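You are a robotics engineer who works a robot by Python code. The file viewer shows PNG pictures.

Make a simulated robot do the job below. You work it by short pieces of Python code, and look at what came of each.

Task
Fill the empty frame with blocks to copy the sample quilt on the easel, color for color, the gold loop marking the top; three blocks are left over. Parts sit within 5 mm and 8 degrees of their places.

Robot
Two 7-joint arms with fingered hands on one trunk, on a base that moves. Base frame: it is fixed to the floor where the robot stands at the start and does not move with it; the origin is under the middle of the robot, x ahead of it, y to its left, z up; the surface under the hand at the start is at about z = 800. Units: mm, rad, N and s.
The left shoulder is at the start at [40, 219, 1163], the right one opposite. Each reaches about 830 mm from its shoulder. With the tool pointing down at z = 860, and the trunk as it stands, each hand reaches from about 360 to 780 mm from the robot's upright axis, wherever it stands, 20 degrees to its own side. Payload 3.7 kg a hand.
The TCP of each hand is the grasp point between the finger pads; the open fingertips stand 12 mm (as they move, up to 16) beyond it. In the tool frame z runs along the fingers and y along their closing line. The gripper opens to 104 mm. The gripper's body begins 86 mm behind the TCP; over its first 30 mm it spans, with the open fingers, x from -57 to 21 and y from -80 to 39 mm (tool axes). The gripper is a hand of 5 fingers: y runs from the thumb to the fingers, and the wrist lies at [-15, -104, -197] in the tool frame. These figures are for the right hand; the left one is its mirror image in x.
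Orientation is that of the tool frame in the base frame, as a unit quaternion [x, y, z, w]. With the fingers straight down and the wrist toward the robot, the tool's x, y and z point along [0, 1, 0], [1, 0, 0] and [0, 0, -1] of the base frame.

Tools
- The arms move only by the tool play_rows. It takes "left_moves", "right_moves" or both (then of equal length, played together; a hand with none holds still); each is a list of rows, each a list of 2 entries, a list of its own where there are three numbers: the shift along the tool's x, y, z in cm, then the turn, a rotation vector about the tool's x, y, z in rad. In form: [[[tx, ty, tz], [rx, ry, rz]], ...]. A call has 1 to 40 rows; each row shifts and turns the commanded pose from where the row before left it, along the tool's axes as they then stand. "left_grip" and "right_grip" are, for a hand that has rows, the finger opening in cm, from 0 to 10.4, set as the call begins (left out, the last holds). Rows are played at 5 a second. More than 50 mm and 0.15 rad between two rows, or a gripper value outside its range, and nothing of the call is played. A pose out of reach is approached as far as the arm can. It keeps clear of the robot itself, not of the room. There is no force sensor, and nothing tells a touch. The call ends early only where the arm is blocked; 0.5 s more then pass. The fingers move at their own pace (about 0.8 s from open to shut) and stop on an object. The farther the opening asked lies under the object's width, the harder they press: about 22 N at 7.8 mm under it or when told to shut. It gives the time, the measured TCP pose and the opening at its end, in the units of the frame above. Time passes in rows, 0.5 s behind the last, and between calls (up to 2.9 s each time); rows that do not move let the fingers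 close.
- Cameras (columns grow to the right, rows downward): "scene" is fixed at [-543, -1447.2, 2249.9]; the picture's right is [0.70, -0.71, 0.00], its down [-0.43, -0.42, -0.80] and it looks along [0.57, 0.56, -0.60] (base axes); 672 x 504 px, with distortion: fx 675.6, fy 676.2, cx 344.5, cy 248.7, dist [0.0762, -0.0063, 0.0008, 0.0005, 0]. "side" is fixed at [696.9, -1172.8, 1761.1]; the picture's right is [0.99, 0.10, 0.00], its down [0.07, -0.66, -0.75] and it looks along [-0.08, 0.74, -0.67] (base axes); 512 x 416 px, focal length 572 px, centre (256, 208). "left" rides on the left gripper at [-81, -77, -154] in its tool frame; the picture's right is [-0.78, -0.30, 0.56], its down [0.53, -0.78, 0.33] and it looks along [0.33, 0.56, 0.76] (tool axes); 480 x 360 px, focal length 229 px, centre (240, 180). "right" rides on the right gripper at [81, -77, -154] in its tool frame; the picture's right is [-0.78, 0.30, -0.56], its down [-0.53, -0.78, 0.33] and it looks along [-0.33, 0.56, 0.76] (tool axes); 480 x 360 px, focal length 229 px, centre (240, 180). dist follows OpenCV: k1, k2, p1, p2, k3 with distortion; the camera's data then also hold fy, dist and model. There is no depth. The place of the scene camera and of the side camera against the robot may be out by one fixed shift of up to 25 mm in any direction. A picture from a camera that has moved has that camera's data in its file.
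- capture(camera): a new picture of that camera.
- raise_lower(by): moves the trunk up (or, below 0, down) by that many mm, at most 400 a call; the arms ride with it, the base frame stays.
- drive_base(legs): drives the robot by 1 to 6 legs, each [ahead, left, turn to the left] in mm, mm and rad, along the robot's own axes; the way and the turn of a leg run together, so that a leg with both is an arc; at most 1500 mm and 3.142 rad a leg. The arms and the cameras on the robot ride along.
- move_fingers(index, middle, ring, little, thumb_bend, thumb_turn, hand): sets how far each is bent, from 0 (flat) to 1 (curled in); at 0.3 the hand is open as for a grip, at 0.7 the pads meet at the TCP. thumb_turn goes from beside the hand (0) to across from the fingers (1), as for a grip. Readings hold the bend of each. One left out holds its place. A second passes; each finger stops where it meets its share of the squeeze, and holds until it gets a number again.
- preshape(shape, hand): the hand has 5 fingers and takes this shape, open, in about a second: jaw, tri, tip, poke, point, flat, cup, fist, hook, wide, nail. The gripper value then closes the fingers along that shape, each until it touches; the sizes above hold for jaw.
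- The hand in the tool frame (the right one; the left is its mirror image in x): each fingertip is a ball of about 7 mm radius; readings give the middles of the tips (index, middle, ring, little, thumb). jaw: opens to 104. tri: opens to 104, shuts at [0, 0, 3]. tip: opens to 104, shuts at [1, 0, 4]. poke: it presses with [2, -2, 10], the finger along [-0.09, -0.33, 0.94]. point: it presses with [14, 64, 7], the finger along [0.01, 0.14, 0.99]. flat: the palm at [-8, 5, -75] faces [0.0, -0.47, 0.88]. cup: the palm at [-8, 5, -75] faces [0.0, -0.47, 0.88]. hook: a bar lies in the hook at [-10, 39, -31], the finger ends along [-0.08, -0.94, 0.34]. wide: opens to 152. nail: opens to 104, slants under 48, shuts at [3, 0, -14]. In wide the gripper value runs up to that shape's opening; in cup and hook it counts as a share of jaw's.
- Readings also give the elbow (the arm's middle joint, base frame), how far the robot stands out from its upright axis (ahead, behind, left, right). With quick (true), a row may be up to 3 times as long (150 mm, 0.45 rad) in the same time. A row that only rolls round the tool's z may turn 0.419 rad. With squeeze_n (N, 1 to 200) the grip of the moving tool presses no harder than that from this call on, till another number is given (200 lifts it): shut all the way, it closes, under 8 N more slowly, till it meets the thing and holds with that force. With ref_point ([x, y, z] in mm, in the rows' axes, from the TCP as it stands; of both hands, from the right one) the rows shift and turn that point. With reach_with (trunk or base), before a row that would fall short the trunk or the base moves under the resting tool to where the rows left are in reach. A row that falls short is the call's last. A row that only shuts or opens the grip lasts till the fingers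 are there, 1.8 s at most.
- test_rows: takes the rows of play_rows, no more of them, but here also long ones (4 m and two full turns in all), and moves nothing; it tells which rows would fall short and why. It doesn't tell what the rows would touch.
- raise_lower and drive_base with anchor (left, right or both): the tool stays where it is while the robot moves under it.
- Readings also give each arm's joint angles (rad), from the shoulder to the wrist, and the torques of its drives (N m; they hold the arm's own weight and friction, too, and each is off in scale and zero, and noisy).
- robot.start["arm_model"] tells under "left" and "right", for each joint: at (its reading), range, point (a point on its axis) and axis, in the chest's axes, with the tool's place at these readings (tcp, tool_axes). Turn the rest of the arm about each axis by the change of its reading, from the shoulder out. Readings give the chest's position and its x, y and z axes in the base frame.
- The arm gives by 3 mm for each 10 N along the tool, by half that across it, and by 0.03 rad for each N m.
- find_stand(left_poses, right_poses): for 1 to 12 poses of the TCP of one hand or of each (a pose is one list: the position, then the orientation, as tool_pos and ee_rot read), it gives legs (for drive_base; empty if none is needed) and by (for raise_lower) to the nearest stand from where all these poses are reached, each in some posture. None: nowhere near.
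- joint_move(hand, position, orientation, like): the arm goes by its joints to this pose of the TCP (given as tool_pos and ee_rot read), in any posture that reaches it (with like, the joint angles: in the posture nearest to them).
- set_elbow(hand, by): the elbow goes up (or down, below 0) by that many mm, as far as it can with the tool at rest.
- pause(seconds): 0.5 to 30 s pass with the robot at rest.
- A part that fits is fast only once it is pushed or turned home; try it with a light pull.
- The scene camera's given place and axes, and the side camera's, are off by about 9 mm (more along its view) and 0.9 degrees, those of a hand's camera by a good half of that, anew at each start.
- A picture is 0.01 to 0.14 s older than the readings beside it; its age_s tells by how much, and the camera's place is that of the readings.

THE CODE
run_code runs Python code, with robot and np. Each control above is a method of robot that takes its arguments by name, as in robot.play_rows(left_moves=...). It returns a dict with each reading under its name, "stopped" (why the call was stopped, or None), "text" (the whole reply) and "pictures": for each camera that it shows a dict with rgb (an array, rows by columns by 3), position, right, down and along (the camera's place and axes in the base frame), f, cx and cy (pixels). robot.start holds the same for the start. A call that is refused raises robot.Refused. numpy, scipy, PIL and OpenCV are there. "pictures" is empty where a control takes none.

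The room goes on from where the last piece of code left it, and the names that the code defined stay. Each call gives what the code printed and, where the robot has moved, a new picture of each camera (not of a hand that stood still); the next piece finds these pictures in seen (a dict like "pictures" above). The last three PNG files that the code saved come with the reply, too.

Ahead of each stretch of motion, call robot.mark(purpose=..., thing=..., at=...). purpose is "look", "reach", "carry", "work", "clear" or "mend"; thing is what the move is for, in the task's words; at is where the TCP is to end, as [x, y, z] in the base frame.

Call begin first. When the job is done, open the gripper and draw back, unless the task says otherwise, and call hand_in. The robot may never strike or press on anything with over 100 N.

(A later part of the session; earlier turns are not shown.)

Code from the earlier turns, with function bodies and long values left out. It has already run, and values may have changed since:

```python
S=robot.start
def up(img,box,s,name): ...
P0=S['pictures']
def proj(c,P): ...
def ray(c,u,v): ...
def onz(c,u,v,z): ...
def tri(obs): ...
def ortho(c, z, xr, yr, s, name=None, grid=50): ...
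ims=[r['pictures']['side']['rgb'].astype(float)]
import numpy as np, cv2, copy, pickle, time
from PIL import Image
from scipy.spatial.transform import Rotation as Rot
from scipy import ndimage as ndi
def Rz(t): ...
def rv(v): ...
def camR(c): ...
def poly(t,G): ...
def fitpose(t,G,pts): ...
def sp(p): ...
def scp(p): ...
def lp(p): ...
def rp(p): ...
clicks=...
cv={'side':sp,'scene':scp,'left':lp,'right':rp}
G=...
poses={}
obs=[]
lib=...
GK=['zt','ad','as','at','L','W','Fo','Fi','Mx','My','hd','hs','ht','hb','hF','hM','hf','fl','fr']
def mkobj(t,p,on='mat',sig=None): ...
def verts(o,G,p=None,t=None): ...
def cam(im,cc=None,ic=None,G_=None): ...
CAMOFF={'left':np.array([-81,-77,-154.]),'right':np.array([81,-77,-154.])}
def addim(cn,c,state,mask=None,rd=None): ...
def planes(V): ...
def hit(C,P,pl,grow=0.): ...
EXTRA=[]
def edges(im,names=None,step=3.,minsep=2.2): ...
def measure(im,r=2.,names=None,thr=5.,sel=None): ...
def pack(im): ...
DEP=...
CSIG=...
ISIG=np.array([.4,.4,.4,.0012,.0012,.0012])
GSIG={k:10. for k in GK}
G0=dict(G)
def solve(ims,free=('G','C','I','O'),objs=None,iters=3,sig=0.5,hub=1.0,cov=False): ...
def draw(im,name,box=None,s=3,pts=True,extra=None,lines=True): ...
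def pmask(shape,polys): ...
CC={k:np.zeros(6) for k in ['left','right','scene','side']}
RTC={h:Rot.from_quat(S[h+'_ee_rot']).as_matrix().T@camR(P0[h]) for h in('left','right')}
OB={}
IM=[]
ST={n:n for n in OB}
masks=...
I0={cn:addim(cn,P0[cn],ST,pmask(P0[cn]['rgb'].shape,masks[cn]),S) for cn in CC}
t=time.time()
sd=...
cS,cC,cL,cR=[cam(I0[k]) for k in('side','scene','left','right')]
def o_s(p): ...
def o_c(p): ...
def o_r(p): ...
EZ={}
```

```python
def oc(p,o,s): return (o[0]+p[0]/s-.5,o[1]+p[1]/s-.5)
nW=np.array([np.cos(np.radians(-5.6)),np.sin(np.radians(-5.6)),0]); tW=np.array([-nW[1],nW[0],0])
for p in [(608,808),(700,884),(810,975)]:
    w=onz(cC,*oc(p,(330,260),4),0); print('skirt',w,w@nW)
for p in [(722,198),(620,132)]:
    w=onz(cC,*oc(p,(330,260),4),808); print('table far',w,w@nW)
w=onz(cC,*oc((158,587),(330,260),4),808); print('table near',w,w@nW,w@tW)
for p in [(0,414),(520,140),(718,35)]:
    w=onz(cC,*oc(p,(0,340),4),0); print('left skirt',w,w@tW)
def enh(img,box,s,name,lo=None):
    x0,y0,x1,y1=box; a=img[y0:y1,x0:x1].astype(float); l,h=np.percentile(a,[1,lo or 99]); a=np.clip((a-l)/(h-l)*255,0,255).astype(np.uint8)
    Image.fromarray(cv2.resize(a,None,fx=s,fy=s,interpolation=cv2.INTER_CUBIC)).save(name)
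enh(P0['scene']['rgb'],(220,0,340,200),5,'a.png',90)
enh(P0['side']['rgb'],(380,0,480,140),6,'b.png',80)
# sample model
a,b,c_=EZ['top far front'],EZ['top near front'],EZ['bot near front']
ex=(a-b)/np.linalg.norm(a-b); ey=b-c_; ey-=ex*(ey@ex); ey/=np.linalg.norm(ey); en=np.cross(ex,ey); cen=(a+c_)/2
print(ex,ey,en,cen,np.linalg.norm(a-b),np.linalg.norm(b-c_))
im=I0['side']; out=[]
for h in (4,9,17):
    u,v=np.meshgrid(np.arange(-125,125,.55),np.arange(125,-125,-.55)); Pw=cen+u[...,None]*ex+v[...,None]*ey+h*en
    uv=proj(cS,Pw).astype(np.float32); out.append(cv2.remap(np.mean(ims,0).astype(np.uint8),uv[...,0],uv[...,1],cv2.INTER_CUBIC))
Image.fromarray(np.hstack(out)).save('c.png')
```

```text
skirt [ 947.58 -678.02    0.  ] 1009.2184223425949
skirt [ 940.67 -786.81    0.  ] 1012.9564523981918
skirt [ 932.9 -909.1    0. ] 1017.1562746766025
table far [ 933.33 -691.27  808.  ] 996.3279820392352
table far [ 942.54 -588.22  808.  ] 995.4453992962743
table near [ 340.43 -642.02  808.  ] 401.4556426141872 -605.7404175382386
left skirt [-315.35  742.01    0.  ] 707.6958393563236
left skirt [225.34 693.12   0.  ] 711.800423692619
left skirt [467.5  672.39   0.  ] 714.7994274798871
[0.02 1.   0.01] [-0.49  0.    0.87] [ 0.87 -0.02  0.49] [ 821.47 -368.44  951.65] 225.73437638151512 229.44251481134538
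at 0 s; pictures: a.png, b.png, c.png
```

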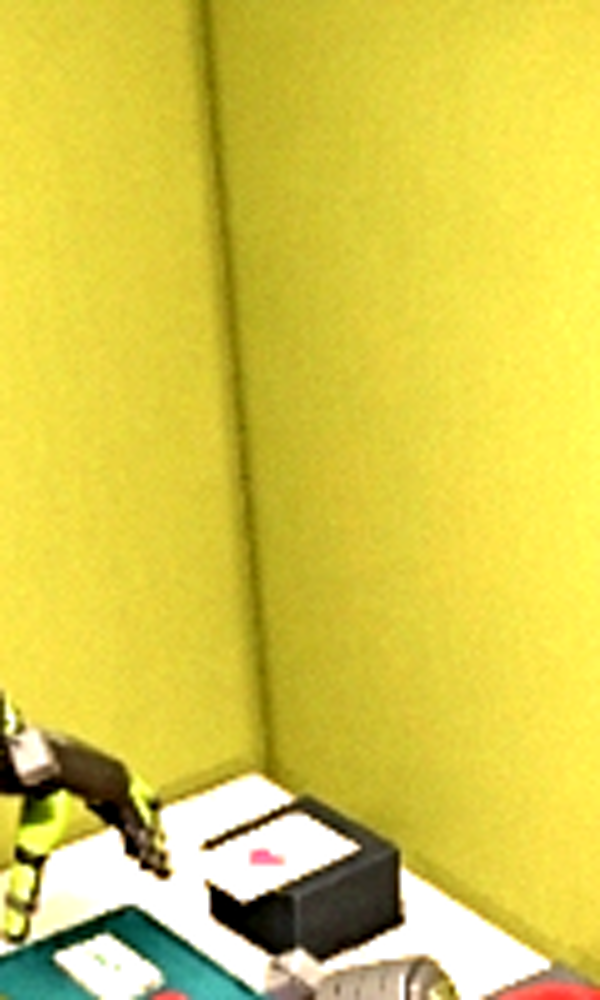

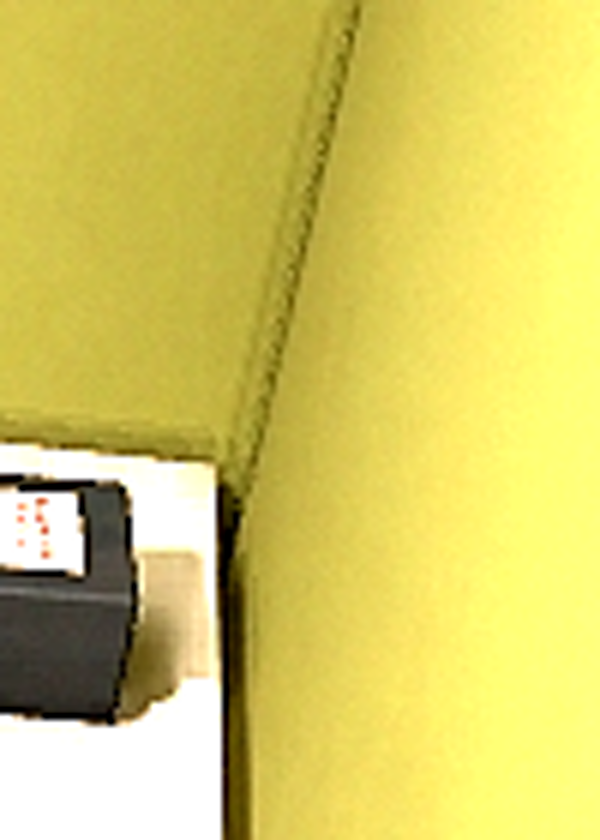

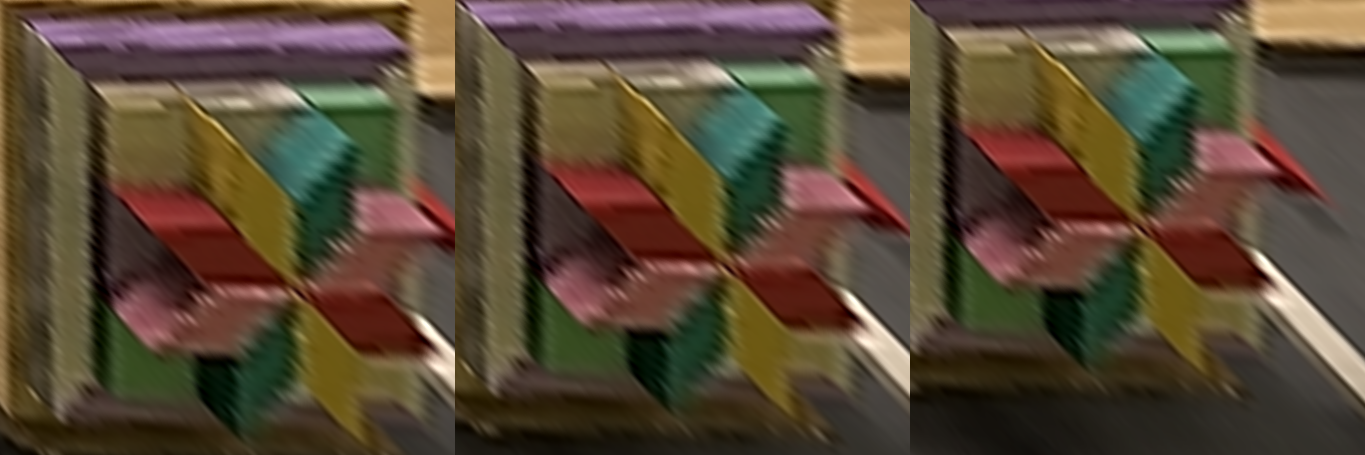

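```python
def line2(c,u,v): d=ray(c,u,v); return c['position'][:2],d[:2]
for pa,pb in [((204,10),(358,10)),((240,430),(300,260)),((268,750),(250,480))]:
    p1,d1=line2(cC,*oc(pa,(220,0),5)); p2,d2=line2(cS,*oc(pb,(380,0),6))
    s=np.linalg.solve(np.c_[d1,-d2],p2-p1); w=p1+s[0]*d1; print(w,w@nW[:2],w@tW[:2])
lib=r'''
AM=robot.start['arm_model']
def fk(h,q,full=False):
    m=AM[h]; R=np.eye(3); t=np.zeros(3); pts=[];axs=[]
    for i in range(7):
        p=R@m['point'][i]+t; a=R@m['axis'][i]; a=a/np.linalg.norm(a); pts.append(p);axs.append(a)
        Ri=rv(a*(q[i]-m['at'][i])); R=Ri@R; t=Ri@(t-p)+p
    T=R@m['tcp']+t; U,_,Vt=np.linalg.svd(np.array(m['tool_axes']).T); Rt=R@U@Vt
    return (T,Rt,np.array(pts),np.array(axs)) if full else (T,Rt)
def logR(R): return Rot.from_matrix(R).as_rotvec()
def ik(h,p,R,q0,iters=60,null=0.0):
    q=np.array(q0,float); rg=np.array(AM[h]['range']); mid=rg.mean(1); hw=(rg[:,1]-rg[:,0])/2
    for it in range(iters):
        T,Rt,P,A=fk(h,q,True); e=np.r_[p-T,200*cv2.Rodrigues(R@Rt.T)[0].ravel()]
        J=np.r_[np.cross(A,T-P).T,200*A.T]
        n=np.linalg.norm(e)
        if n<.05 and (null==0 or it>8): break
        if n>80: e=e*80/n
        Ji=J.T@np.linalg.inv(J@J.T+(5+.3*min(n,80))**2*np.eye(6)); dq=Ji@e
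        if null and it<iters-8: dq+=(np.eye(7)-Ji@J)@(-null*((q-mid)/hw)**5)
        q=np.clip(q+dq,rg[:,0]+.04,rg[:,1]-.04)
    T,Rt=fk(h,q); return q,np.linalg.norm(np.r_[p-T,200*logR(R@Rt.T)])
def toolR(yaw,pitch=0.,roll=0.):
    # yaw: heading of tool y; pitch>0: fingers lean forward (wrist back and lower); roll>0: wrist leans to the hand's left
    R0=np.array([[0,1,0],[1,0,0],[0,0,-1.]])
    return Rz(yaw)@rv([-roll,0,0])@rv([0,-pitch,0])@R0
def chest(stand):
    x,y,hd,z=stand; return np.array([x,y,z]),Rz(hd)
def ikw(h,p,R,stand,q0,**k):
    c,Rc=chest(stand); return ik(h,Rc.T@(p-c),Rc.T@R,q0,**k)
def armpts(h,q,stand):
    c,Rc=chest(stand); T,Rt,P,A=fk(h,q,True); return P@Rc.T+c
'''
open('lib2.py','w').write(lib); exec(lib)
for h in('left','right'):
    T,Rt,P,A=fk(h,S[h+'_joint angles'],True); print(T+S['chest position'],S[h+'_tool_pos'],Rt); print(P, np.linalg.norm(np.diff(P,axis=0),axis=1), (P-T)@Rt)
    q=np.array(S[h+'_joint angles']); 
    for q4 in(0.035,.3,.6,1,2.5):
        q[3]=q4; T,Rt,P,A=fk(h,q,True); print(q4,np.linalg.norm(P[5]-P[1]))
r=robot.test_rows(right_moves=[[[0,10,10],[0,0,0]]]); print(r)
print(robot.find_stand(right_poses=[[924,-391,830,*Rot.from_matrix(toolR(0.1)).as_quat()]]))
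```

```text
[1078.53  633.97] 1011.5163490927806 736.1879928276916
[1078.17  634.23] 1011.1379626651095 736.4117436769724
[1078.19  633.47] 1011.2323154410744 735.6632770163337
[ 563.27  167.33 1082.83] [565.4, 167.9, 1080.9] [[-0.  1.  0.]
 [ 1.  0. -0.]
 [-0.  0. -1.]]
[[ 37.3  151.4    0.6 ]
 [ 37.3  219.9    0.5 ]
 [108.14 282.16  13.37]
 [285.74 412.24  48.4 ]
 [351.16 346.56  72.99]
 [455.44 183.22 118.37]
 [488.73 183.23  74.56]] [ 68.5   95.19 222.91  95.91 199.04  55.02] [[ -16.8  -523.03  -80.79]
 [  51.7  -523.02  -80.71]
 [ 113.95 -452.13  -93.37]
 [ 244.01 -274.41 -127.88]
 [ 178.31 -208.93 -152.25]
 [  14.95 -104.52 -197.27]
 [  14.97  -71.37 -153.36]]
0.035 610.6368745369081
0.3 609.1565702368873
0.6 594.6231124927739
1 554.6096577109417
2.5 231.38787681084688
[ 492.43 -327.54 1101.43] [493.8, -327.0, 1099.8] [[ 0.  1.  0.]
 [ 1. -0. -0.]
 [-0.  0. -1.]]
[[  37.3  -149.8     0.8 ]
 [  37.3  -218.3     0.8 ]
 [  81.22 -301.49  -13.61]
 [ 199.06 -489.46  -35.92]
 [ 267.53 -452.13   19.7 ]
 [ 384.45 -341.29  136.74]
 [ 417.69 -341.4    92.97]] [ 68.5   95.17 222.98  95.79 199.13  54.96] [[ 176.67 -452.18  -63.09]
 [ 108.17 -452.17  -63.  ]
 [  25.01 -408.3   -48.28]
 [-162.91 -290.52  -25.18]
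 [-125.64 -221.81  -80.53]
 [ -14.93 -104.37 -197.17]
 [ -14.98  -71.33 -153.25]]
0.035 610.6557186530927
0.3 609.1842218132641
0.6 594.6602648662133
1 554.6583649207248
2.5 231.46431227963768
{'stopped': None, 'text': 'every row is in reach\nright fingertips at the last pose, as now bent (base frame): [[652.0, -321.0, 997.0], [653.0, -338.0, 996.0], [653.0, -355.0, 1000.0], [651.0, -370.0, 1019.0], [535.0, -327.0, 998.0]]', 'every row is in reach': '', 'right fingertips at the last pose, as now bent (base frame)': [[652.0, -321.0, 997.0], [653.0, -338.0, 996.0], [653.0, -355.0, 1000.0], [651.0, -370.0, 1019.0], [535.0, -327.0, 998.0]], 'pictures': {}}
{'stopped': None, 'text': 'legs: [[75.0, -300.0, 0.0], [0.0, 0.0, 1.047]]\nby: -100.0', 'legs': [[75.0, -300.0, 0.0], [0.0, 0.0, 1.047]], 'by': -100.0, 'pictures': {}}
at 0 s; pictures: scene, side
```

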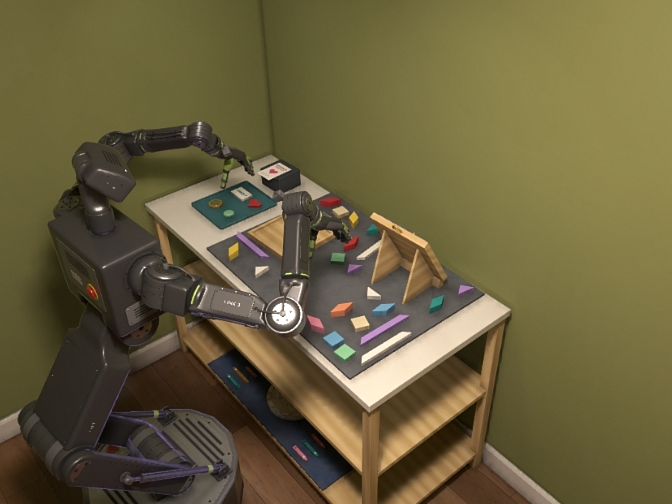

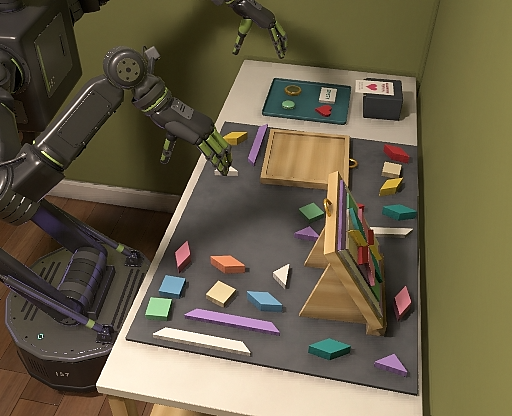

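```python
def tool(rd,h): return np.array(rd[h+'_tool_pos'],float),Rot.from_quat(rd[h+'_ee_rot']).as_matrix()
p,R=tool(S,'right')
def circ(c,P,r):
    a=np.linspace(0,2*np.pi,24,endpoint=False); return P+r*(np.cos(a)[:,None]*c['right']+np.sin(a)[:,None]*c['down'])
def ex_(c,p,R):
    e=[(circ(c,p+R@t,7),(255,0,0)) for t in np.array(S['right_fingertips'])]
    e+=[(circ(c,p+R@[-15,-104,-197],40),(255,255,0)),(circ(c,p+R@[81,-77,-154],15),(255,255,0)),(circ(c,p+R@[-15,-71,-153],35),(255,255,0))]
    for z in(-86,-116): e.append((p+np.array([[-57,-80,z],[21,-80,z],[21,39,z],[-57,39,z]])@R.T,(0,255,0)))
    e+=[(circ(c,np.array(S['right_elbow']),55),(255,255,0))]
    return e
draw(I0['side'],'a.png',(0,30,250,240),5,pts=False,lines=False,extra=ex_(cS,p,R))
draw(I0['scene'],'b.png',(240,170,370,350),6,pts=False,lines=False,extra=ex_(cC,p,R))
up(P0['scene']['rgb'],(40,100,280,330),5,'c.png')
```

```text
at 0 s; pictures: a.png, b.png, c.png
```

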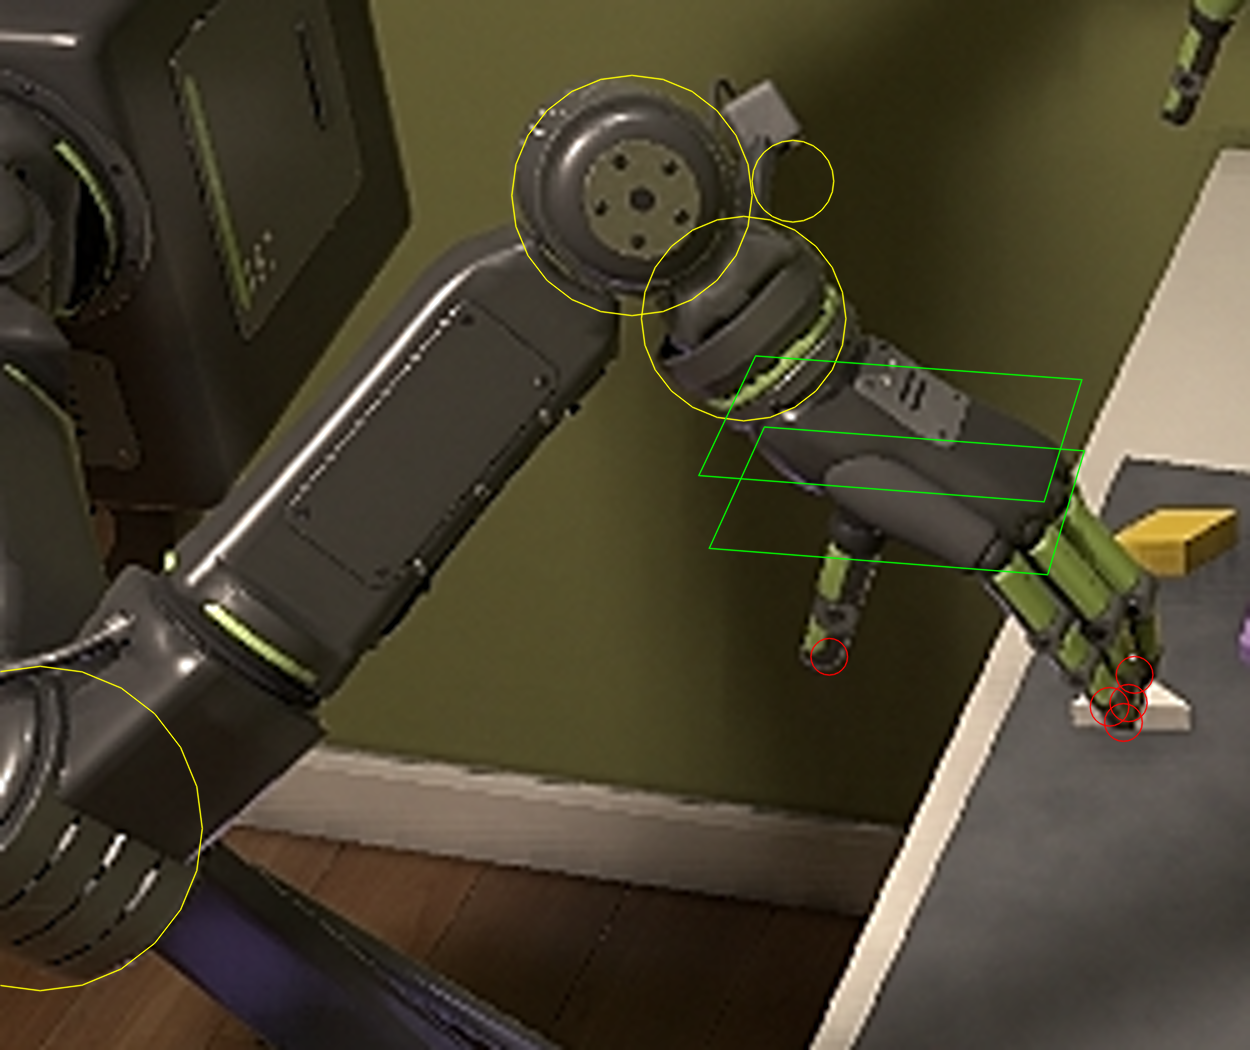

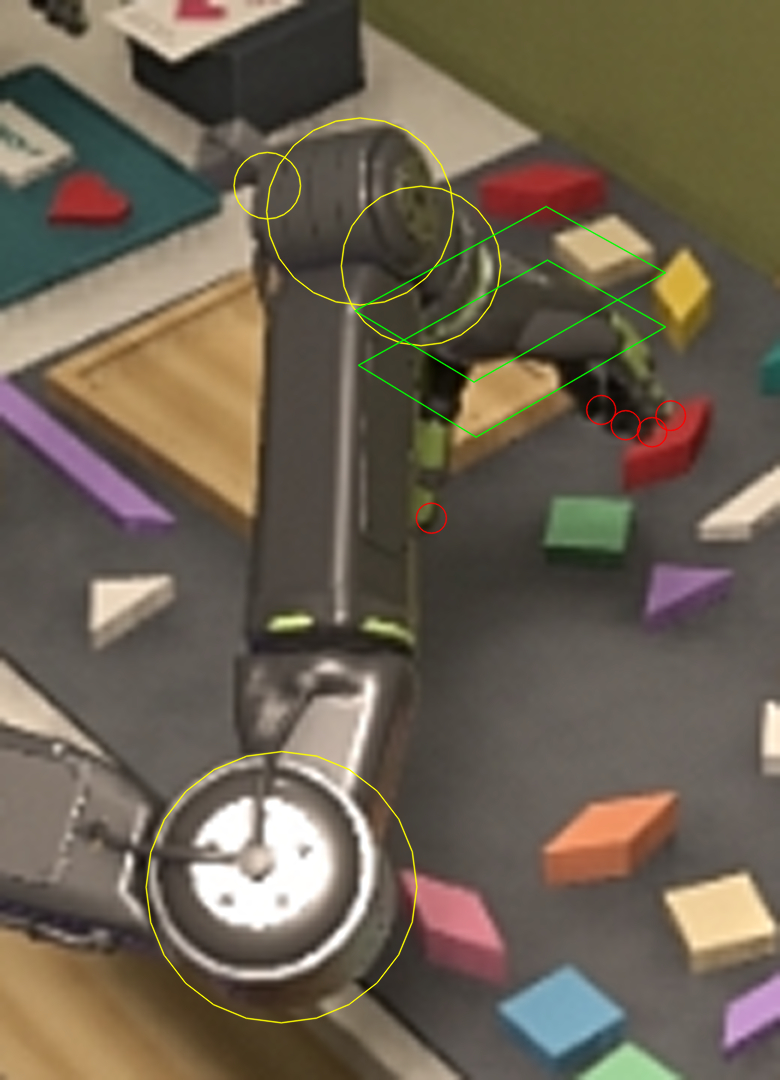

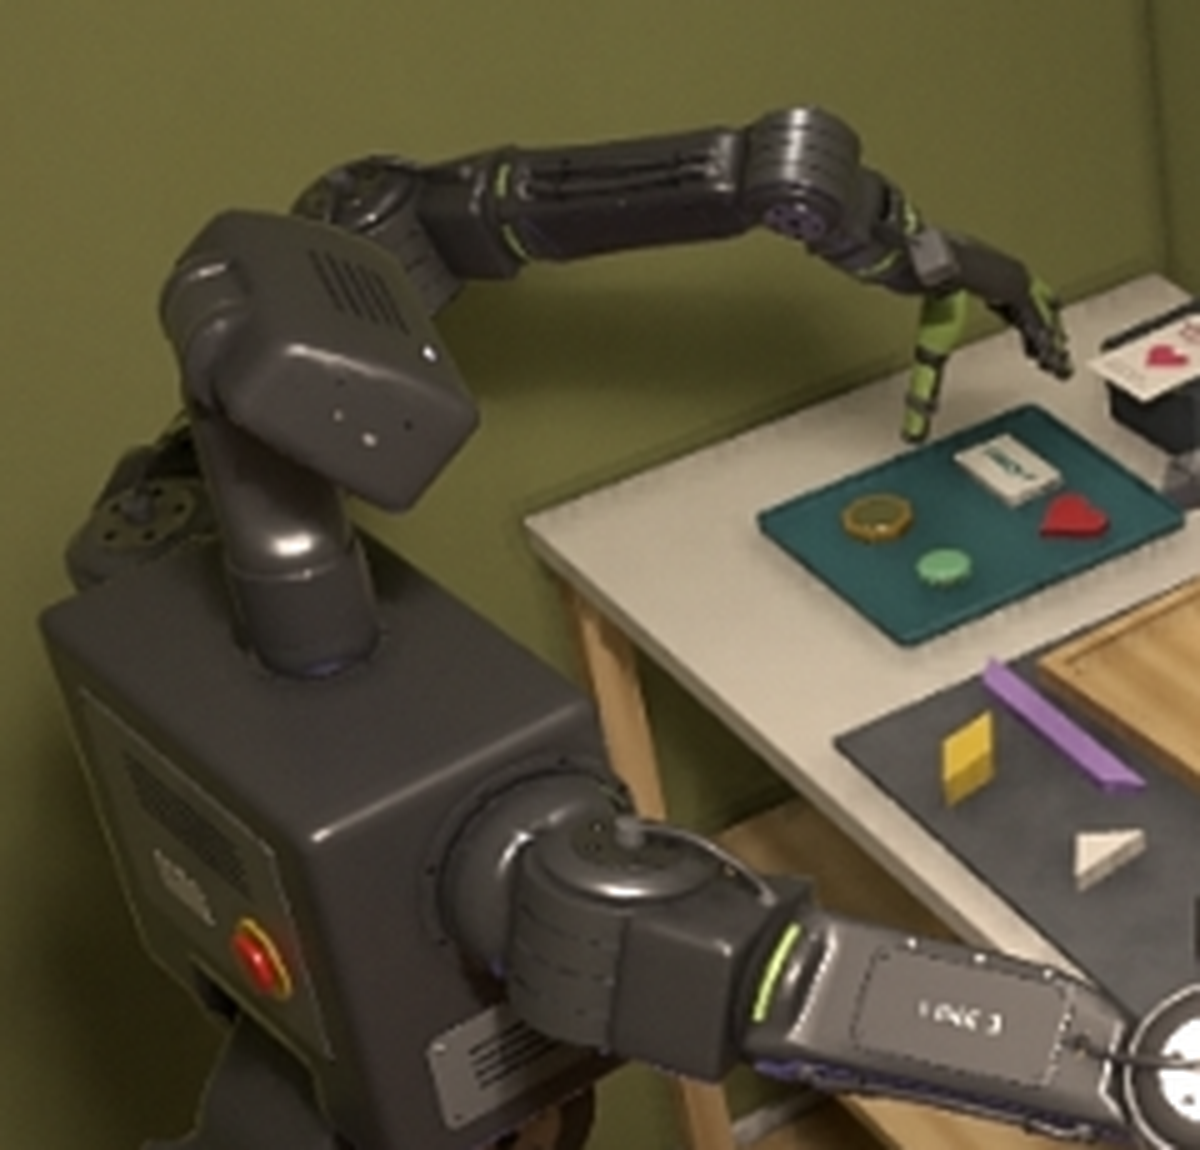

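```python
lib=r'''
nW=np.array([np.cos(np.radians(-5.6)),np.sin(np.radians(-5.6)),0]); tW=np.array([-nW[1],nW[0],0])
Z0={h:fk(h,np.zeros(7),True) for h in('left','right')}
def orth(A):
    a,b,c=A.copy(); b=b-a*(a@b); b/=np.linalg.norm(b); c=c-b*(b@c); c/=np.linalg.norm(c); return np.array([a,b,c])
def wrap(a): return (a+np.pi)%(2*np.pi)-np.pi
def dav(Rs,A):
    import warnings
    with warnings.catch_warnings():
        warnings.simplefilter('ignore'); q=Rot.from_matrix(Rs).as_davenport(A,'intrinsic')
    lam=np.arctan2(np.cross(A[2],A[0])@A[1],A[2]@A[0])
    q2=np.c_[q[:,0]+np.pi,2*lam-q[:,1],q[:,2]+np.pi]
    return q,q2
SW=np.radians(np.arange(-180,180,6.))
def aik(h,p,R,stand,sw=SW):
    # returns swivel, q, elbow(world), wrist(world), shoulder(world), limit margin ; swivel 0 = elbow down, +90 = out
    c,Rc=chest(stand); p=Rc.T@(p-c); R=Rc.T@R; T0,R0,P,A=Z0[h]; Sh,E,W=P[1],P[3],P[5]
    w=p+R@(R0.T@(W-T0)); d=np.linalg.norm(w-Sh)
    if 'tab'+h not in Z0:
        qs=np.linspace(0.1,2.513,200); Z0['tab'+h]=(qs,np.array([np.linalg.norm(E+rv(A[3]*a)@(W-E)-Sh) for a in qs]))
    qs,ds=Z0['tab'+h]; k=ds.argmax(); qs,ds=qs[k:],ds[k:]
    if d>ds[0] or d<ds[-1]: return None
    q4=np.interp(-d,-ds,qs); R4=rv(A[3]*q4); W1=E+R4@(W-E)
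    u0=(W1-Sh)/np.linalg.norm(W1-Sh); v0=(E-Sh)-u0*((E-Sh)@u0); v0/=np.linalg.norm(v0); B0=np.stack([u0,v0,np.cross(u0,v0)],1)
    u=(w-Sh)/d; dn=np.array([0,0,-1.])+u*u[2]; dn/=np.linalg.norm(dn); ot=np.cross(dn,u)*(1 if h=='right' else -1)
    v=np.cos(sw)[:,None]*dn+np.sin(sw)[:,None]*ot
    Rs=np.stack([np.tile(u,(len(sw),1)),v,np.cross(u,v)],2)@B0.T
    Rw=np.transpose(Rs@R4,(0,2,1))@(R@R0.T); rg=np.array(AM[h]['range']); mid=rg.mean(1)
    out=[]
    for Rm,sl in((Rs,slice(0,3)),(Rw,slice(4,7))):
        qq=[mid[sl]+wrap(x-mid[sl]) for x in dav(Rm,orth(A[sl]))]; mm=[np.minimum(x-rg[sl,0],rg[sl,1]-x).min(1) for x in qq]; out.append((qq,mm))
    res=[]
    (qa,ma),(qb,mb)=out; i=(ma[1]>ma[0]); qs_=np.where(i[:,None],qa[1],qa[0]); ms=np.maximum(*ma)
    El=(Sh+Rs@(E-Sh))@Rc.T+c
    return dict(sw=sw,q=[np.c_[qs_,np.full(len(sw),q4),x] for x in qb],m=[np.minimum(ms,x) for x in mb],E=El,W=Rc@w+c,S=Rc@Sh+c,d=d)
# obstacles
EX=np.array([0.017,1,0.]);EX/=np.linalg.norm(EX); EY=np.array([-.492,0,.87]);EY-=EX*(EX@EY);EY/=np.linalg.norm(EY); EN=np.cross(EX,EY); EC=np.array([821.5,-368.4,951.6])
def box(P,c,A,hw):
    d=np.abs((P-c)@A.T)-hw; return np.linalg.norm(np.maximum(d,0),axis=-1)+np.minimum(d.max(-1),0)
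EA=np.array([EX,EY,EN]); HA=np.array([EX,[EX[1],-EX[0],0],[0,0,1]])
def d_easel(P):
    d=np.minimum(box(P,EC-8*EN,EA,[114,114,14]),box(P,EC+6*EN,EA,[80,80,12]))
    d=np.minimum(d,box(P,EC+125*EY-12*EN,EA,[22,14,4]))
    d=np.minimum(d,box(P,np.array([866,-368.,828]),HA,[108,19,18]))
    # legs
    dl=box(P,np.array([790,-368.5,910]),HA,[75,77,100]); nb=np.array([-.97,0,.245]); dl=np.maximum(dl,(P-[714,-368,811])@nb); dl=np.maximum(dl,(P-EC)@EN)
    return np.minimum(d,dl)
def d_room(P):
    d=np.minimum(d_easel(P),1011-P@nW); d=np.minimum(d,712-P@tW)
    return np.minimum(d,box(P,np.array([935,400,860.]),np.array([nW,tW,[0,0,1]]),[80,80,55]))
def d_table(P,top=836): return box(P,nW*700+tW*50+[0,0,top-400],np.array([nW,tW,[0,0,1]]),[299,660,400])
def handpts(h,w=45,fing=(0,1,2,3)):
    L=[((-15,-104,-197),(-15,-71,-153),46,36),((-15,-71,-153),(-20,-45,-120),36,30),((-32,-45,-120),(-43,12,-78),20,15),((0,-45,-120),(6,22,-86),21,15),((-15,-45,-120),(-20,22,-86),21,15),((88,-88,-169),(30,-80,-160),24,12),((0,-45,-100),(0,-32-w*.22,-50),20,12),((0,-32-w*.22,-50),(0,-7-w/2,5),11,7.5)]
    for i,x in enumerate((6,-11,-28,-43)):
        if i in fing: tz=(6,7,2,-14)[i]; L+=[((x,22,-82),(x,36+w*.17,-42+tz/2),11,9.5),((x,36+w*.17,-42+tz/2),(x,7+w/2,tz),9.5,7.5)]
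        else: L+=[((x,22,-82),(x,20,-35),11,10),((x,20,-35),(x,-10,-30),10,8)]
    P=[];r=[]
    for a,b,r0,r1 in L:
        t=np.linspace(0,1,6)[:,None]; P.append(np.array(a)*(1-t)+np.array(b)*t); r.append((r0*(1-t)+r1*t)[:,0])
    P=np.concatenate(P); 
    if h=='left': P[:,0]*=-1
    return P,np.concatenate(r)
def handclear(h,p,R,**k):
    P,r=handpts(h,**k); return (d_room(p+P@R.T)-r).min()
def armclear(a,stand):
    t=np.linspace(0,1,9)[None,:,None]; E=a['E'][:,None,:]
    P=np.concatenate([a['S']*(1-t)+E*t,E*(1-t)+a['W']*t],1); r=np.r_[np.full(7,55),62,62,62,55,50,46,44,44,44,44,46]
    c,Rc=chest(stand); body=box(P[:,4:],c+[0,0,-150],Rc.T,[110,150,300])-r[4:]
    return np.minimum((np.minimum(d_room(P),d_table(P))-r).min(1),body.min(1))
def feas(h,p,R,stand,**k):
    a=aik(h,p,R,stand)
    if a is None: return None
    cl=armclear(a,stand); ok=(np.maximum(*a['m'])>.1)&(cl>12)
    a['ok']=ok; a['cl']=cl; return a
def slots(G,F,ex=None):
    # layout in frame coordinates: u = top, v = left. ex: outward shifts
    a=(G['ad']+G['as'])/2; H=a*(1+np.sqrt(.5)); ex=ex or {}; out={}
    gap=G['Fi']/2-G['W']-H
    def put(n,t,r,ang,th): out[n]=(t,np.array([r*np.cos(ang),r*np.sin(ang),th]))
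    for n,ang in(('top',0),('left',90),('bot',180),('right',-90)):
        an=np.radians(ang); put('B'+n,'b',G['Fi']/2-G['W']/2-ex.get('b',.3),an,an+np.pi/2)
        put('T'+n,'t',G['Fi']/2-G['W']-G['at']/np.sqrt(2)/3-ex.get('t',.7),an,an+np.pi/2)
    for n,ang in(('tl',45),('bl',135),('br',-135),('tr',-45)):
        put('S'+n,'s',(G['Fi']/2-G['W']-G['as']/2-ex.get('s',.7))*np.sqrt(2),np.radians(ang),0)
    for i in range(8):
        an=-np.radians(22.5+45*i); put('D%d'%i,'d',G['ad']*np.cos(np.pi/8)+ex.get('d',2.),an,an)
    R=Rz(F[2])[:2,:2]
    return {n:(t,np.r_[F[:2]+R@p[:2],p[2]+F[2]]) for n,(t,p) in out.items()}
WANT={'Bp':['Btop','Bbot'],'Bw':['Bleft','Bright'],'Tw':['Ttop','Tbot'],'Tp':['Tleft','Tright'],'Sc':['Stl','Sbr'],'Sg':['Str','Sbl'],'Dt':['D0','D4'],'Dp':['D1','D5'],'Dr':['D2','D6'],'Dy':['D3','D7']}
GY={'b':[90,-90],'s':[0,90,180,-90],'d':[67.5,112.5,-67.5,-112.5],'t':[90,67.5,112.5,-67.5,-112.5]}
SYM={'b':[0],'s':[0,90,180,-90],'d':[0,180],'t':[0]}
def mkstand(t,hd,z=1140,n=111): p=nW*n+tW*t; return (p[0],p[1],np.radians(hd),z)
'''
open('lib3.py','w').write(lib); exec(lib)
st0=(2.7,-.9,0,1161.4)
for h in('left','right'):
    p,R=tool(S,h); a=aik(h,p,R,st0,np.radians(np.arange(-180,180,1.))); i=np.argmin(np.linalg.norm(a['E']-S[h+'_elbow'],axis=1)); print(np.degrees(a['sw'][i]),a['q'][0][i],a['q'][1][i],S[h+'_joint angles'])
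    print([np.linalg.norm(fk(h,a['q'][k][i])[0]+[2.7,-.9,1161.4]-p) for k in(0,1)])
SL=slots(G,OB['F']['p'])
def options(n,stand,h='right'):
    o=OB[n]; t=o['t']; res=[]
    for g in GY[t]:
        y1=o['p'][2]+np.radians(g); p=np.r_[o['p'][:2],830]; R=toolR(y1)
        hc=handclear(h,p,R)
        if hc<3: continue
        a=feas(h,p,R,stand)
        if a is None or a['d']>603 or a['ok'].sum()<3: continue
        for s in WANT[n[:2]]:
            for sy in SYM[t]:
                y2=SL[s][1][2]+np.radians(g+sy); b=feas(h,np.r_[SL[s][1][:2],845],toolR(y2),stand)
                if b is None or b['d']>603 or b['ok'].sum()<3: continue
                res.append((s,int(round(np.degrees(wrap(y1)))),int(round(np.degrees(wrap(y2)))),int(a['ok'].sum()),int(b['ok'].sum()),int(a['d']),int(b['d']),g))
    return res
BL=[n for n in OB if n[:2] in WANT]
for hd in(45,60,75):
  for t in(-350,-250,-150,-75,0,75):
    st=mkstand(t,hd); op={n:options(n,st) for n in BL}
    print(hd,t,np.round(st[:2]),'missing',[n for n in BL if not op[n]])
```

```text
86.0 [ 1.75  0.71 -1.45  1.67  1.21 -1.43  0.97] [ 1.75  0.71 -1.45  1.67 -1.94  1.43 -2.17] [1.749, 0.712, -1.44, 1.686, 1.199, -1.435, 0.976]
[np.float64(0.06480375791826175), np.float64(0.16632288720374197)]
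59.99999999999999 [ 1.26  1.06 -0.69  1.87  1.18 -1.68  0.6 ] [ 1.26  1.06 -0.69  1.87 -1.97  1.68 -2.55] [1.25, 1.063, -0.677, 1.88, -1.969, 1.684, -2.548]
[np.float64(0.10623165961389118), np.float64(0.2261242838977308)]
45 -350 [  76. -359.] missing ['Sg1', 'Dp1', 'Tw1', 'Bp1', 'Bw1', 'Dt1', 'Tp1', 'Dp2', 'Sg2', 'Dt2', 'Dy2', 'Sc2', 'Dr2', 'Dy1', 'Bp2', 'Tw2', 'Bw2', 'Dr1']
45 -250 [  86. -260.] missing ['Tw1', 'Dt1', 'Tp1', 'Dp2', 'Dt2', 'Dy2', 'Sc2', 'Dr2', 'Bp2', 'Bw2', 'Dr1']
45 -150 [  96. -160.] missing ['Dt1', 'Tp1', 'Dp2', 'Dt2', 'Dy2', 'Sc2', 'Dr2', 'Bw2']
45 -75 [103. -85.] missing ['Dt1', 'Tp1', 'Dp2', 'Dt2', 'Dy2', 'Sc2', 'Dr2']
45 0 [110. -11.] missing ['Dt1', 'Tp1', 'Dp2', 'Dt2', 'Dr2']
45 75 [118.  64.] missing ['Dt1', 'Tp1', 'Dp2', 'Dt2']
60 -350 [  76. -359.] missing ['Tw1', 'Dt1', 'Tp1', 'Dp2', 'Dt2', 'Dy2', 'Sc2', 'Dr2', 'Bp2', 'Bw2', 'Dr1']
60 -250 [  86. -260.] missing ['Dt1', 'Tp1', 'Dp2', 'Dt2', 'Dy2', 'Sc2', 'Dr2', 'Bw2']
60 -150 [  96. -160.] missing ['Dt1', 'Tp1', 'Dp2', 'Dt2', 'Sc2', 'Dr2']
60 -75 [103. -85.] missing ['Dt1', 'Tp1', 'Dp2', 'Dt2', 'Dr2']
60 0 [110. -11.] missing ['Dt1', 'Tp1', 'Dp2', 'Dt2']
60 75 [118.  64.] missing ['Dt1', 'Tp1', 'Dp2', 'Dt2']
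75 -350 [  76. -359.] missing ['Tw1', 'Dt1', 'Tp1', 'Dp2', 'Dt2', 'Dy2', 'Sc2', 'Dr2', 'Bp2', 'Bw2']
75 -250 [  86. -260.] missing ['Dt1', 'Tp1', 'Dp2', 'Dt2', 'Dy2', 'Sc2', 'Dr2']
75 -150 [  96. -160.] missing ['Dt1', 'Tp1', 'Dp2', 'Dt2', 'Dr2']
75 -75 [103. -85.] missing ['Dt1', 'Tp1', 'Dp2', 'Dt2']
75 0 [110. -11.] missing ['Dt1', 'Tp1', 'Dp2', 'Dt2']
75 75 [118.  64.] missing ['Dt1', 'Tp1', 'Dp2', 'Dt2']
at 0 s; pictures: none, as the robot has not moved
```

```python
for st in (mkstand(-30,70),):
    print(st)
    for n in BL: print(n,options(n,st))
def picks(n,stand,h='right',rolls=(0,),pitches=(0,),gs=None,w=42,fing=(0,)):
    o=OB[n]; t=o['t']; res=[]
    for g in gs or GY[t]:
      for ro in rolls:
        for pi in pitches:
            y1=o['p'][2]+np.radians(g); p=np.r_[o['p'][:2],824]; R=toolR(y1,np.radians(pi),np.radians(ro))
            hc=handclear(h,p,R,w=w,fing=fing)
            if hc<0: continue
            a=feas(h,p,R,stand)
            if a is None or a['d']>604 or a['ok'].sum()<1: continue
            res.append((int(round(np.degrees(wrap(y1)))),pi,ro,round(hc),int(a['d']),np.degrees(a['sw'][a['ok']][[0,-1]]).round().tolist()))
    return res
print('Dt2',picks('Dt2',mkstand(-30,70),rolls=(-20,0,20),pitches=(0,5,10)))
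for t in(-300,-400,-500,-600):
    st=mkstand(t,75); print(t,np.round(st,1))
    for n in('Dt1','Tp1','Dp2'): print('  ',n,picks(n,st,rolls=(0,-20,-35) if n!='Tp1' else (0,-20),pitches=(0,10) if n=='Dp2' else (0,),gs=GY['d']+[90,-90] if n=='Dp2' else None))
```

```text
(np.float64(107.54275440520877), np.float64(-40.68852387272052), np.float64(1.2217304763960306), 1140)
Sg1 [('Str', 0, -1, 5, 18, 413, 322, 180), ('Str', 0, 89, 5, 37, 413, 371, 180), ('Str', 0, 179, 5, 26, 413, 501, 180), ('Str', 0, -91, 5, 13, 413, 465, 180), ('Sbl', 0, -1, 5, 44, 413, 358, 180), ('Sbl', 0, 89, 5, 41, 413, 458, 180), ('Sbl', 0, 179, 5, 20, 413, 562, 180), ('Sbl', 0, -91, 5, 31, 413, 484, 180), ('Str', 90, 89, 4, 37, 512, 371, -90), ('Str', 90, 179, 4, 26, 512, 501, -90), ('Str', 90, -91, 4, 13, 512, 465, -90), ('Str', 90, -1, 4, 18, 512, 322, -90), ('Sbl', 90, 89, 4, 41, 512, 458, -90), ('Sbl', 90, 179, 4, 20, 512, 562, -90), ('Sbl', 90, -91, 4, 31, 512, 484, -90), ('Sbl', 90, -1, 4, 44, 512, 358, -90)]
Sc1 [('Stl', 154, 179, 12, 32, 496, 455, 0), ('Stl', 154, -91, 12, 24, 496, 391, 0), ('Stl', 154, -1, 12, 29, 496, 259, 0), ('Stl', 154, 89, 12, 36, 496, 348, 0), ('Sbr', 154, 179, 12, 12, 496, 599, 0), ('Sbr', 154, -91, 12, 21, 496, 546, 0), ('Sbr', 154, -1, 12, 41, 496, 406, 0), ('Sbr', 154, 89, 12, 45, 496, 475, 0), ('Stl', -116, -91, 26, 24, 359, 391, 90), ('Stl', -116, -1, 26, 29, 359, 259, 90), ('Stl', -116, 89, 26, 36, 359, 348, 90), ('Stl', -116, 179, 26, 32, 359, 455, 90), ('Sbr', -116, -91, 26, 21, 359, 546, 90), ('Sbr', -116, -1, 26, 41, 359, 406, 90), ('Sbr', -116, 89, 26, 45, 359, 475, 90), ('Sbr', -116, 179, 26, 12, 359, 599, 90), ('Stl', -26, -1, 4, 29, 338, 259, 180), ('Stl', -26, 89, 4, 36, 338, 348, 180), ('Stl', -26, 179, 4, 32, 338, 455, 180), ('Stl', -26, -91, 4, 24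, 338, 391, 180), ('Sbr', -26, -1, 4, 41, 338, 406, 180), ('Sbr', -26, 89, 4, 45, 338, 475, 180), ('Sbr', -26, 179, 4, 12, 338, 599, 180), ('Sbr', -26, -91, 4, 21, 338, 546, 180), ('Stl', 64, 89, 5, 36, 481, 348, -90), ('Stl', 64, 179, 5, 32, 481, 455, -90), ('Stl', 64, -91, 5, 24, 481, 391, -90), ('Stl', 64, -1, 5, 29, 481, 259, -90), ('Sbr', 64, 89, 5, 45, 481, 475, -90), ('Sbr', 64, 179, 5, 12, 481, 599, -90), ('Sbr', 64, -91, 5, 21, 481, 546, -90), ('Sbr', 64, -1, 5, 41, 481, 406, -90)]
Dp1 [('D1', 154, 179, 21, 24, 365, 528, 67.5), ('D1', 154, -1, 21, 25, 365, 340, 67.5), ('D5', 154, -1, 21, 42, 365, 328, 67.5), ('D5', 154, 179, 21, 26, 365, 528, 67.5), ('D1', -161, -136, 25, 14, 306, 528, 112.5), ('D1', -161, 44, 25, 41, 306, 339, 112.5), ('D5', -161, 44, 25, 45, 306, 347, 112.5), ('D5', -161, -136, 25, 26, 306, 516, 112.5)]
Tw1 [('Ttop', -26, 156, 30, 32, 354, 447, -112.5), ('Tbot', -26, -24, 30, 38, 354, 410, -112.5)]
Bp1 [('Btop', 84, -1, 4, 15, 573, 262, 90), ('Btop', -96, 179, 31, 29, 397, 445, -90), ('Bbot', -96, -1, 31, 44, 397, 408, -90)]
Bw1 [('Bleft', 84, 89, 4, 38, 600, 403, 90), ('Bright', 84, -91, 4, 19, 600, 527, 90), ('Bleft', -96, -91, 11, 32, 410, 420, -90), ('Bright', -96, 89, 11, 41, 410, 434, -90)]
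Dt1 []
Tp1 []
Dp2 []
Sg2 [('Str', -142, 179, 34, 26, 487, 501, 0), ('Str', -142, -91, 34, 13, 487, 465, 0), ('Str', -142, -1, 34, 18, 487, 322, 0), ('Str', -142, 89, 34, 37, 487, 371, 0), ('Sbl', -142, 179, 34, 20, 487, 562, 0), ('Sbl', -142, -91, 34, 31, 487, 484, 0), ('Sbl', -142, -1, 34, 44, 487, 358, 0), ('Sbl', -142, 89, 34, 41, 487, 458, 0), ('Str', -52, -91, 40, 13, 344, 465, 90), ('Str', -52, -1, 40, 18, 344, 322, 90), ('Str', -52, 89, 40, 37, 344, 371, 90), ('Str', -52, 179, 40, 26, 344, 501, 90), ('Sbl', -52, -91, 40, 31, 344, 484, 90), ('Sbl', -52, -1, 40, 44, 344, 358, 90), ('Sbl', -52, 89, 40, 41, 344, 458, 90), ('Sbl', -52, 179, 40, 20, 344, 562, 90), ('Str', 38, -1, 34, 18, 368, 322, 180), ('Str', 38, 89, 34, 37, 368, 371, 180), ('Str', 38, 179, 34, 26, 368, 501, 180), ('Str', 38, -91, 34, 13, 368, 465, 180), ('Sbl', 38, -1, 34, 44, 368, 358, 180), ('Sbl', 38, 89, 34, 41, 368, 458, 180), ('Sbl', 38, 179, 34, 20, 368, 562, 180), ('Sbl', 38, -91, 34, 31, 368, 484, 180)]
Tp2 [('Tleft', 61, 66, 30, 40, 437, 363, 67.5), ('Tright', 61, -114, 30, 16, 437, 540, 67.5), ('Tleft', -74, -69, 39, 31, 371, 391, -67.5), ('Tright', -74, 111, 39, 40, 371, 467, -67.5), ('Tleft', -119, -114, 38, 28, 449, 464, -112.5), ('Tright', -119, 66, 38, 44, 449, 390, -112.5)]
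Dt2 []
Dy2 [('D3', -71, 89, 47, 42, 589, 451, 67.5), ('D3', -71, -91, 47, 23, 589, 510, 67.5), ('D7', -71, -91, 47, 27, 589, 427, 67.5), ('D7', -71, 89, 47, 38, 589, 367, 67.5), ('D3', -26, 134, 59, 37, 524, 527, 112.5), ('D3', -26, -46, 59, 31, 524, 431, 112.5), ('D7', -26, -46, 59, 13, 524, 350, 112.5), ('D7', -26, 134, 59, 36, 524, 441, 112.5)]
Sc2 [('Stl', -12, -1, 54, 29, 539, 259, 180), ('Stl', -12, 89, 54, 36, 539, 348, 180), ('Stl', -12, 179, 54, 32, 539, 455, 180), ('Stl', -12, -91, 54, 24, 539, 391, 180), ('Sbr', -12, -1, 54, 41, 539, 406, 180), ('Sbr', -12, 89, 54, 45, 539, 475, 180), ('Sbr', -12, 179, 54, 12, 539, 599, 180), ('Sbr', -12, -91, 54, 21, 539, 546, 180)]
Dr2 [('D2', 29, -46, 46, 24, 574, 428, -112.5), ('D2', 29, 134, 46, 37, 574, 511, -112.5), ('D6', 29, 134, 46, 35, 574, 460, -112.5), ('D6', 29, -46, 46, 19, 574, 353, -112.5)]
Dy1 [('D3', -82, 89, 6, 42, 383, 451, 67.5), ('D3', -82, -91, 6, 23, 383, 510, 67.5), ('D7', -82, -91, 6, 27, 383, 427, 67.5), ('D7', -82, 89, 6, 38, 383, 367, 67.5), ('D3', -37, 134, 4, 37, 318, 527, 112.5), ('D3', -37, -46, 4, 31, 318, 431, 112.5), ('D7', -37, -46, 4, 13, 318, 350, 112.5), ('D7', -37, 134, 4, 36, 318, 441, 112.5), ('D3', 143, -46, 26, 31, 341, 431, -67.5), ('D3', 143, 134, 26, 37, 341, 527, -67.5), ('D7', 143, 134, 26, 36, 341, 441, -67.5), ('D7', 143, -46, 26, 13, 341, 350, -67.5), ('D3', 98, -91, 23, 23, 267, 510, -112.5), ('D3', 98, 89, 23, 42, 267, 451, -112.5), ('D7', 98, 89, 23, 38, 267, 367, -112.5), ('D7', 98, -91, 23, 27, 267, 427, -112.5)]
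Bp2 [('Btop', 175, -1, 26, 15, 429, 262, 90), ('Btop', -5, 179, 7, 29, 282, 445, -90), ('Bbot', -5, -1, 7, 44, 282, 408, -90)]
Tw2 [('Ttop', 117, 21, 34, 29, 256, 268, 112.5), ('Tbot', 117, -159, 34, 10, 256, 591, 112.5), ('Ttop', -63, -159, 6, 25, 236, 470, -67.5), ('Tbot', -63, 21, 6, 45, 236, 387, -67.5), ('Ttop', -108, 156, 12, 32, 293, 447, -112.5), ('Tbot', -108, -24, 12, 38, 293, 410, -112.5)]
Bw2 [('Bleft', -86, 89, 52, 38, 535, 403, 90), ('Bright', -86, -91, 52, 19, 535, 527, 90)]
Dr1 [('D2', -107, 134, 38, 37, 524, 511, 67.5), ('D2', -107, -46, 38, 24, 524, 428, 67.5), ('D6', -107, -46, 38, 19, 524, 353, 67.5), ('D6', -107, 134, 38, 35, 524, 460, 67.5), ('D2', -62, 179, 43, 15, 446, 557, 112.5), ('D2', -62, -1, 43, 29, 446, 366, 112.5), ('D6', -62, -1, 43, 34, 446, 298, 112.5), ('D6', -62, 179, 43, 31, 446, 497, 112.5), ('D2', 118, -1, 22, 29, 573, 366, -67.5), ('D2', 118, 179, 22, 15, 573, 557, -67.5), ('D6', 118, 179, 22, 31, 573, 497, -67.5), ('D6', 118, -1, 22, 34, 573, 298, -67.5)]
Dt2 [(-73, 0, -20, 40, 526, [-180.0, 174.0]), (-73, 5, -20, 40, 529, [-180.0, 174.0]), (-73, 10, -20, 41, 533, [-150.0, 168.0]), (-73, 10, 0, 5, 586, [-138.0, 132.0]), (62, 5, 0, 8, 601, [-120.0, 12.0]), (62, 10, 0, 10, 600, [-114.0, -60.0]), (62, 0, 20, 21, 541, [-180.0, 174.0]), (62, 5, 20, 23, 542, [-180.0, 174.0])]
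-300 [  81.2 -309.4    1.3 1140. ]
   Dt1 [(-61, 0, -35, 18, 388, [-180.0, 174.0]), (74, 0, 0, 13, 559, [-144.0, 168.0])]
   Tp1 []
   Dp2 []
-400 [  71.4 -408.9    1.3 1140. ]
   Dt1 [(-61, 0, -35, 18, 367, [-180.0, 174.0]), (119, 0, 0, 0, 587, [-180.0, 174.0]), (74, 0, 0, 13, 522, [-180.0, 174.0]), (74, 0, -20, 13, 590, [-168.0, 144.0])]
   Tp1 [(53, 0, 0, 10, 598, [-168.0, 138.0])]
   Dp2 []
-500 [  61.7 -508.4    1.3 1140. ]
   Dt1 [(-61, 0, -35, 18, 373, [-180.0, 174.0]), (119, 0, 0, 0, 574, [-180.0, 174.0]), (74, 0, 0, 13, 502, [-180.0, 174.0]), (74, 0, -20, 13, 570, [-180.0, 174.0])]
   Tp1 [(53, 0, 0, 10, 581, [-180.0, 174.0])]
   Dp2 []
-600 [  51.9 -608.     1.3 1140. ]
   Dt1 [(-61, 0, -35, 18, 404, [-180.0, 174.0]), (119, 0, 0, 0, 579, [-156.0, 174.0]), (74, 0, 0, 13, 502, [-180.0, 174.0]), (74, 0, -20, 13, 568, [-180.0, 174.0])]
   Tp1 [(53, 0, 0, 10, 582, [-180.0, 174.0])]
   Dp2 []
at 0 s; pictures: none, as the robot has not moved
```

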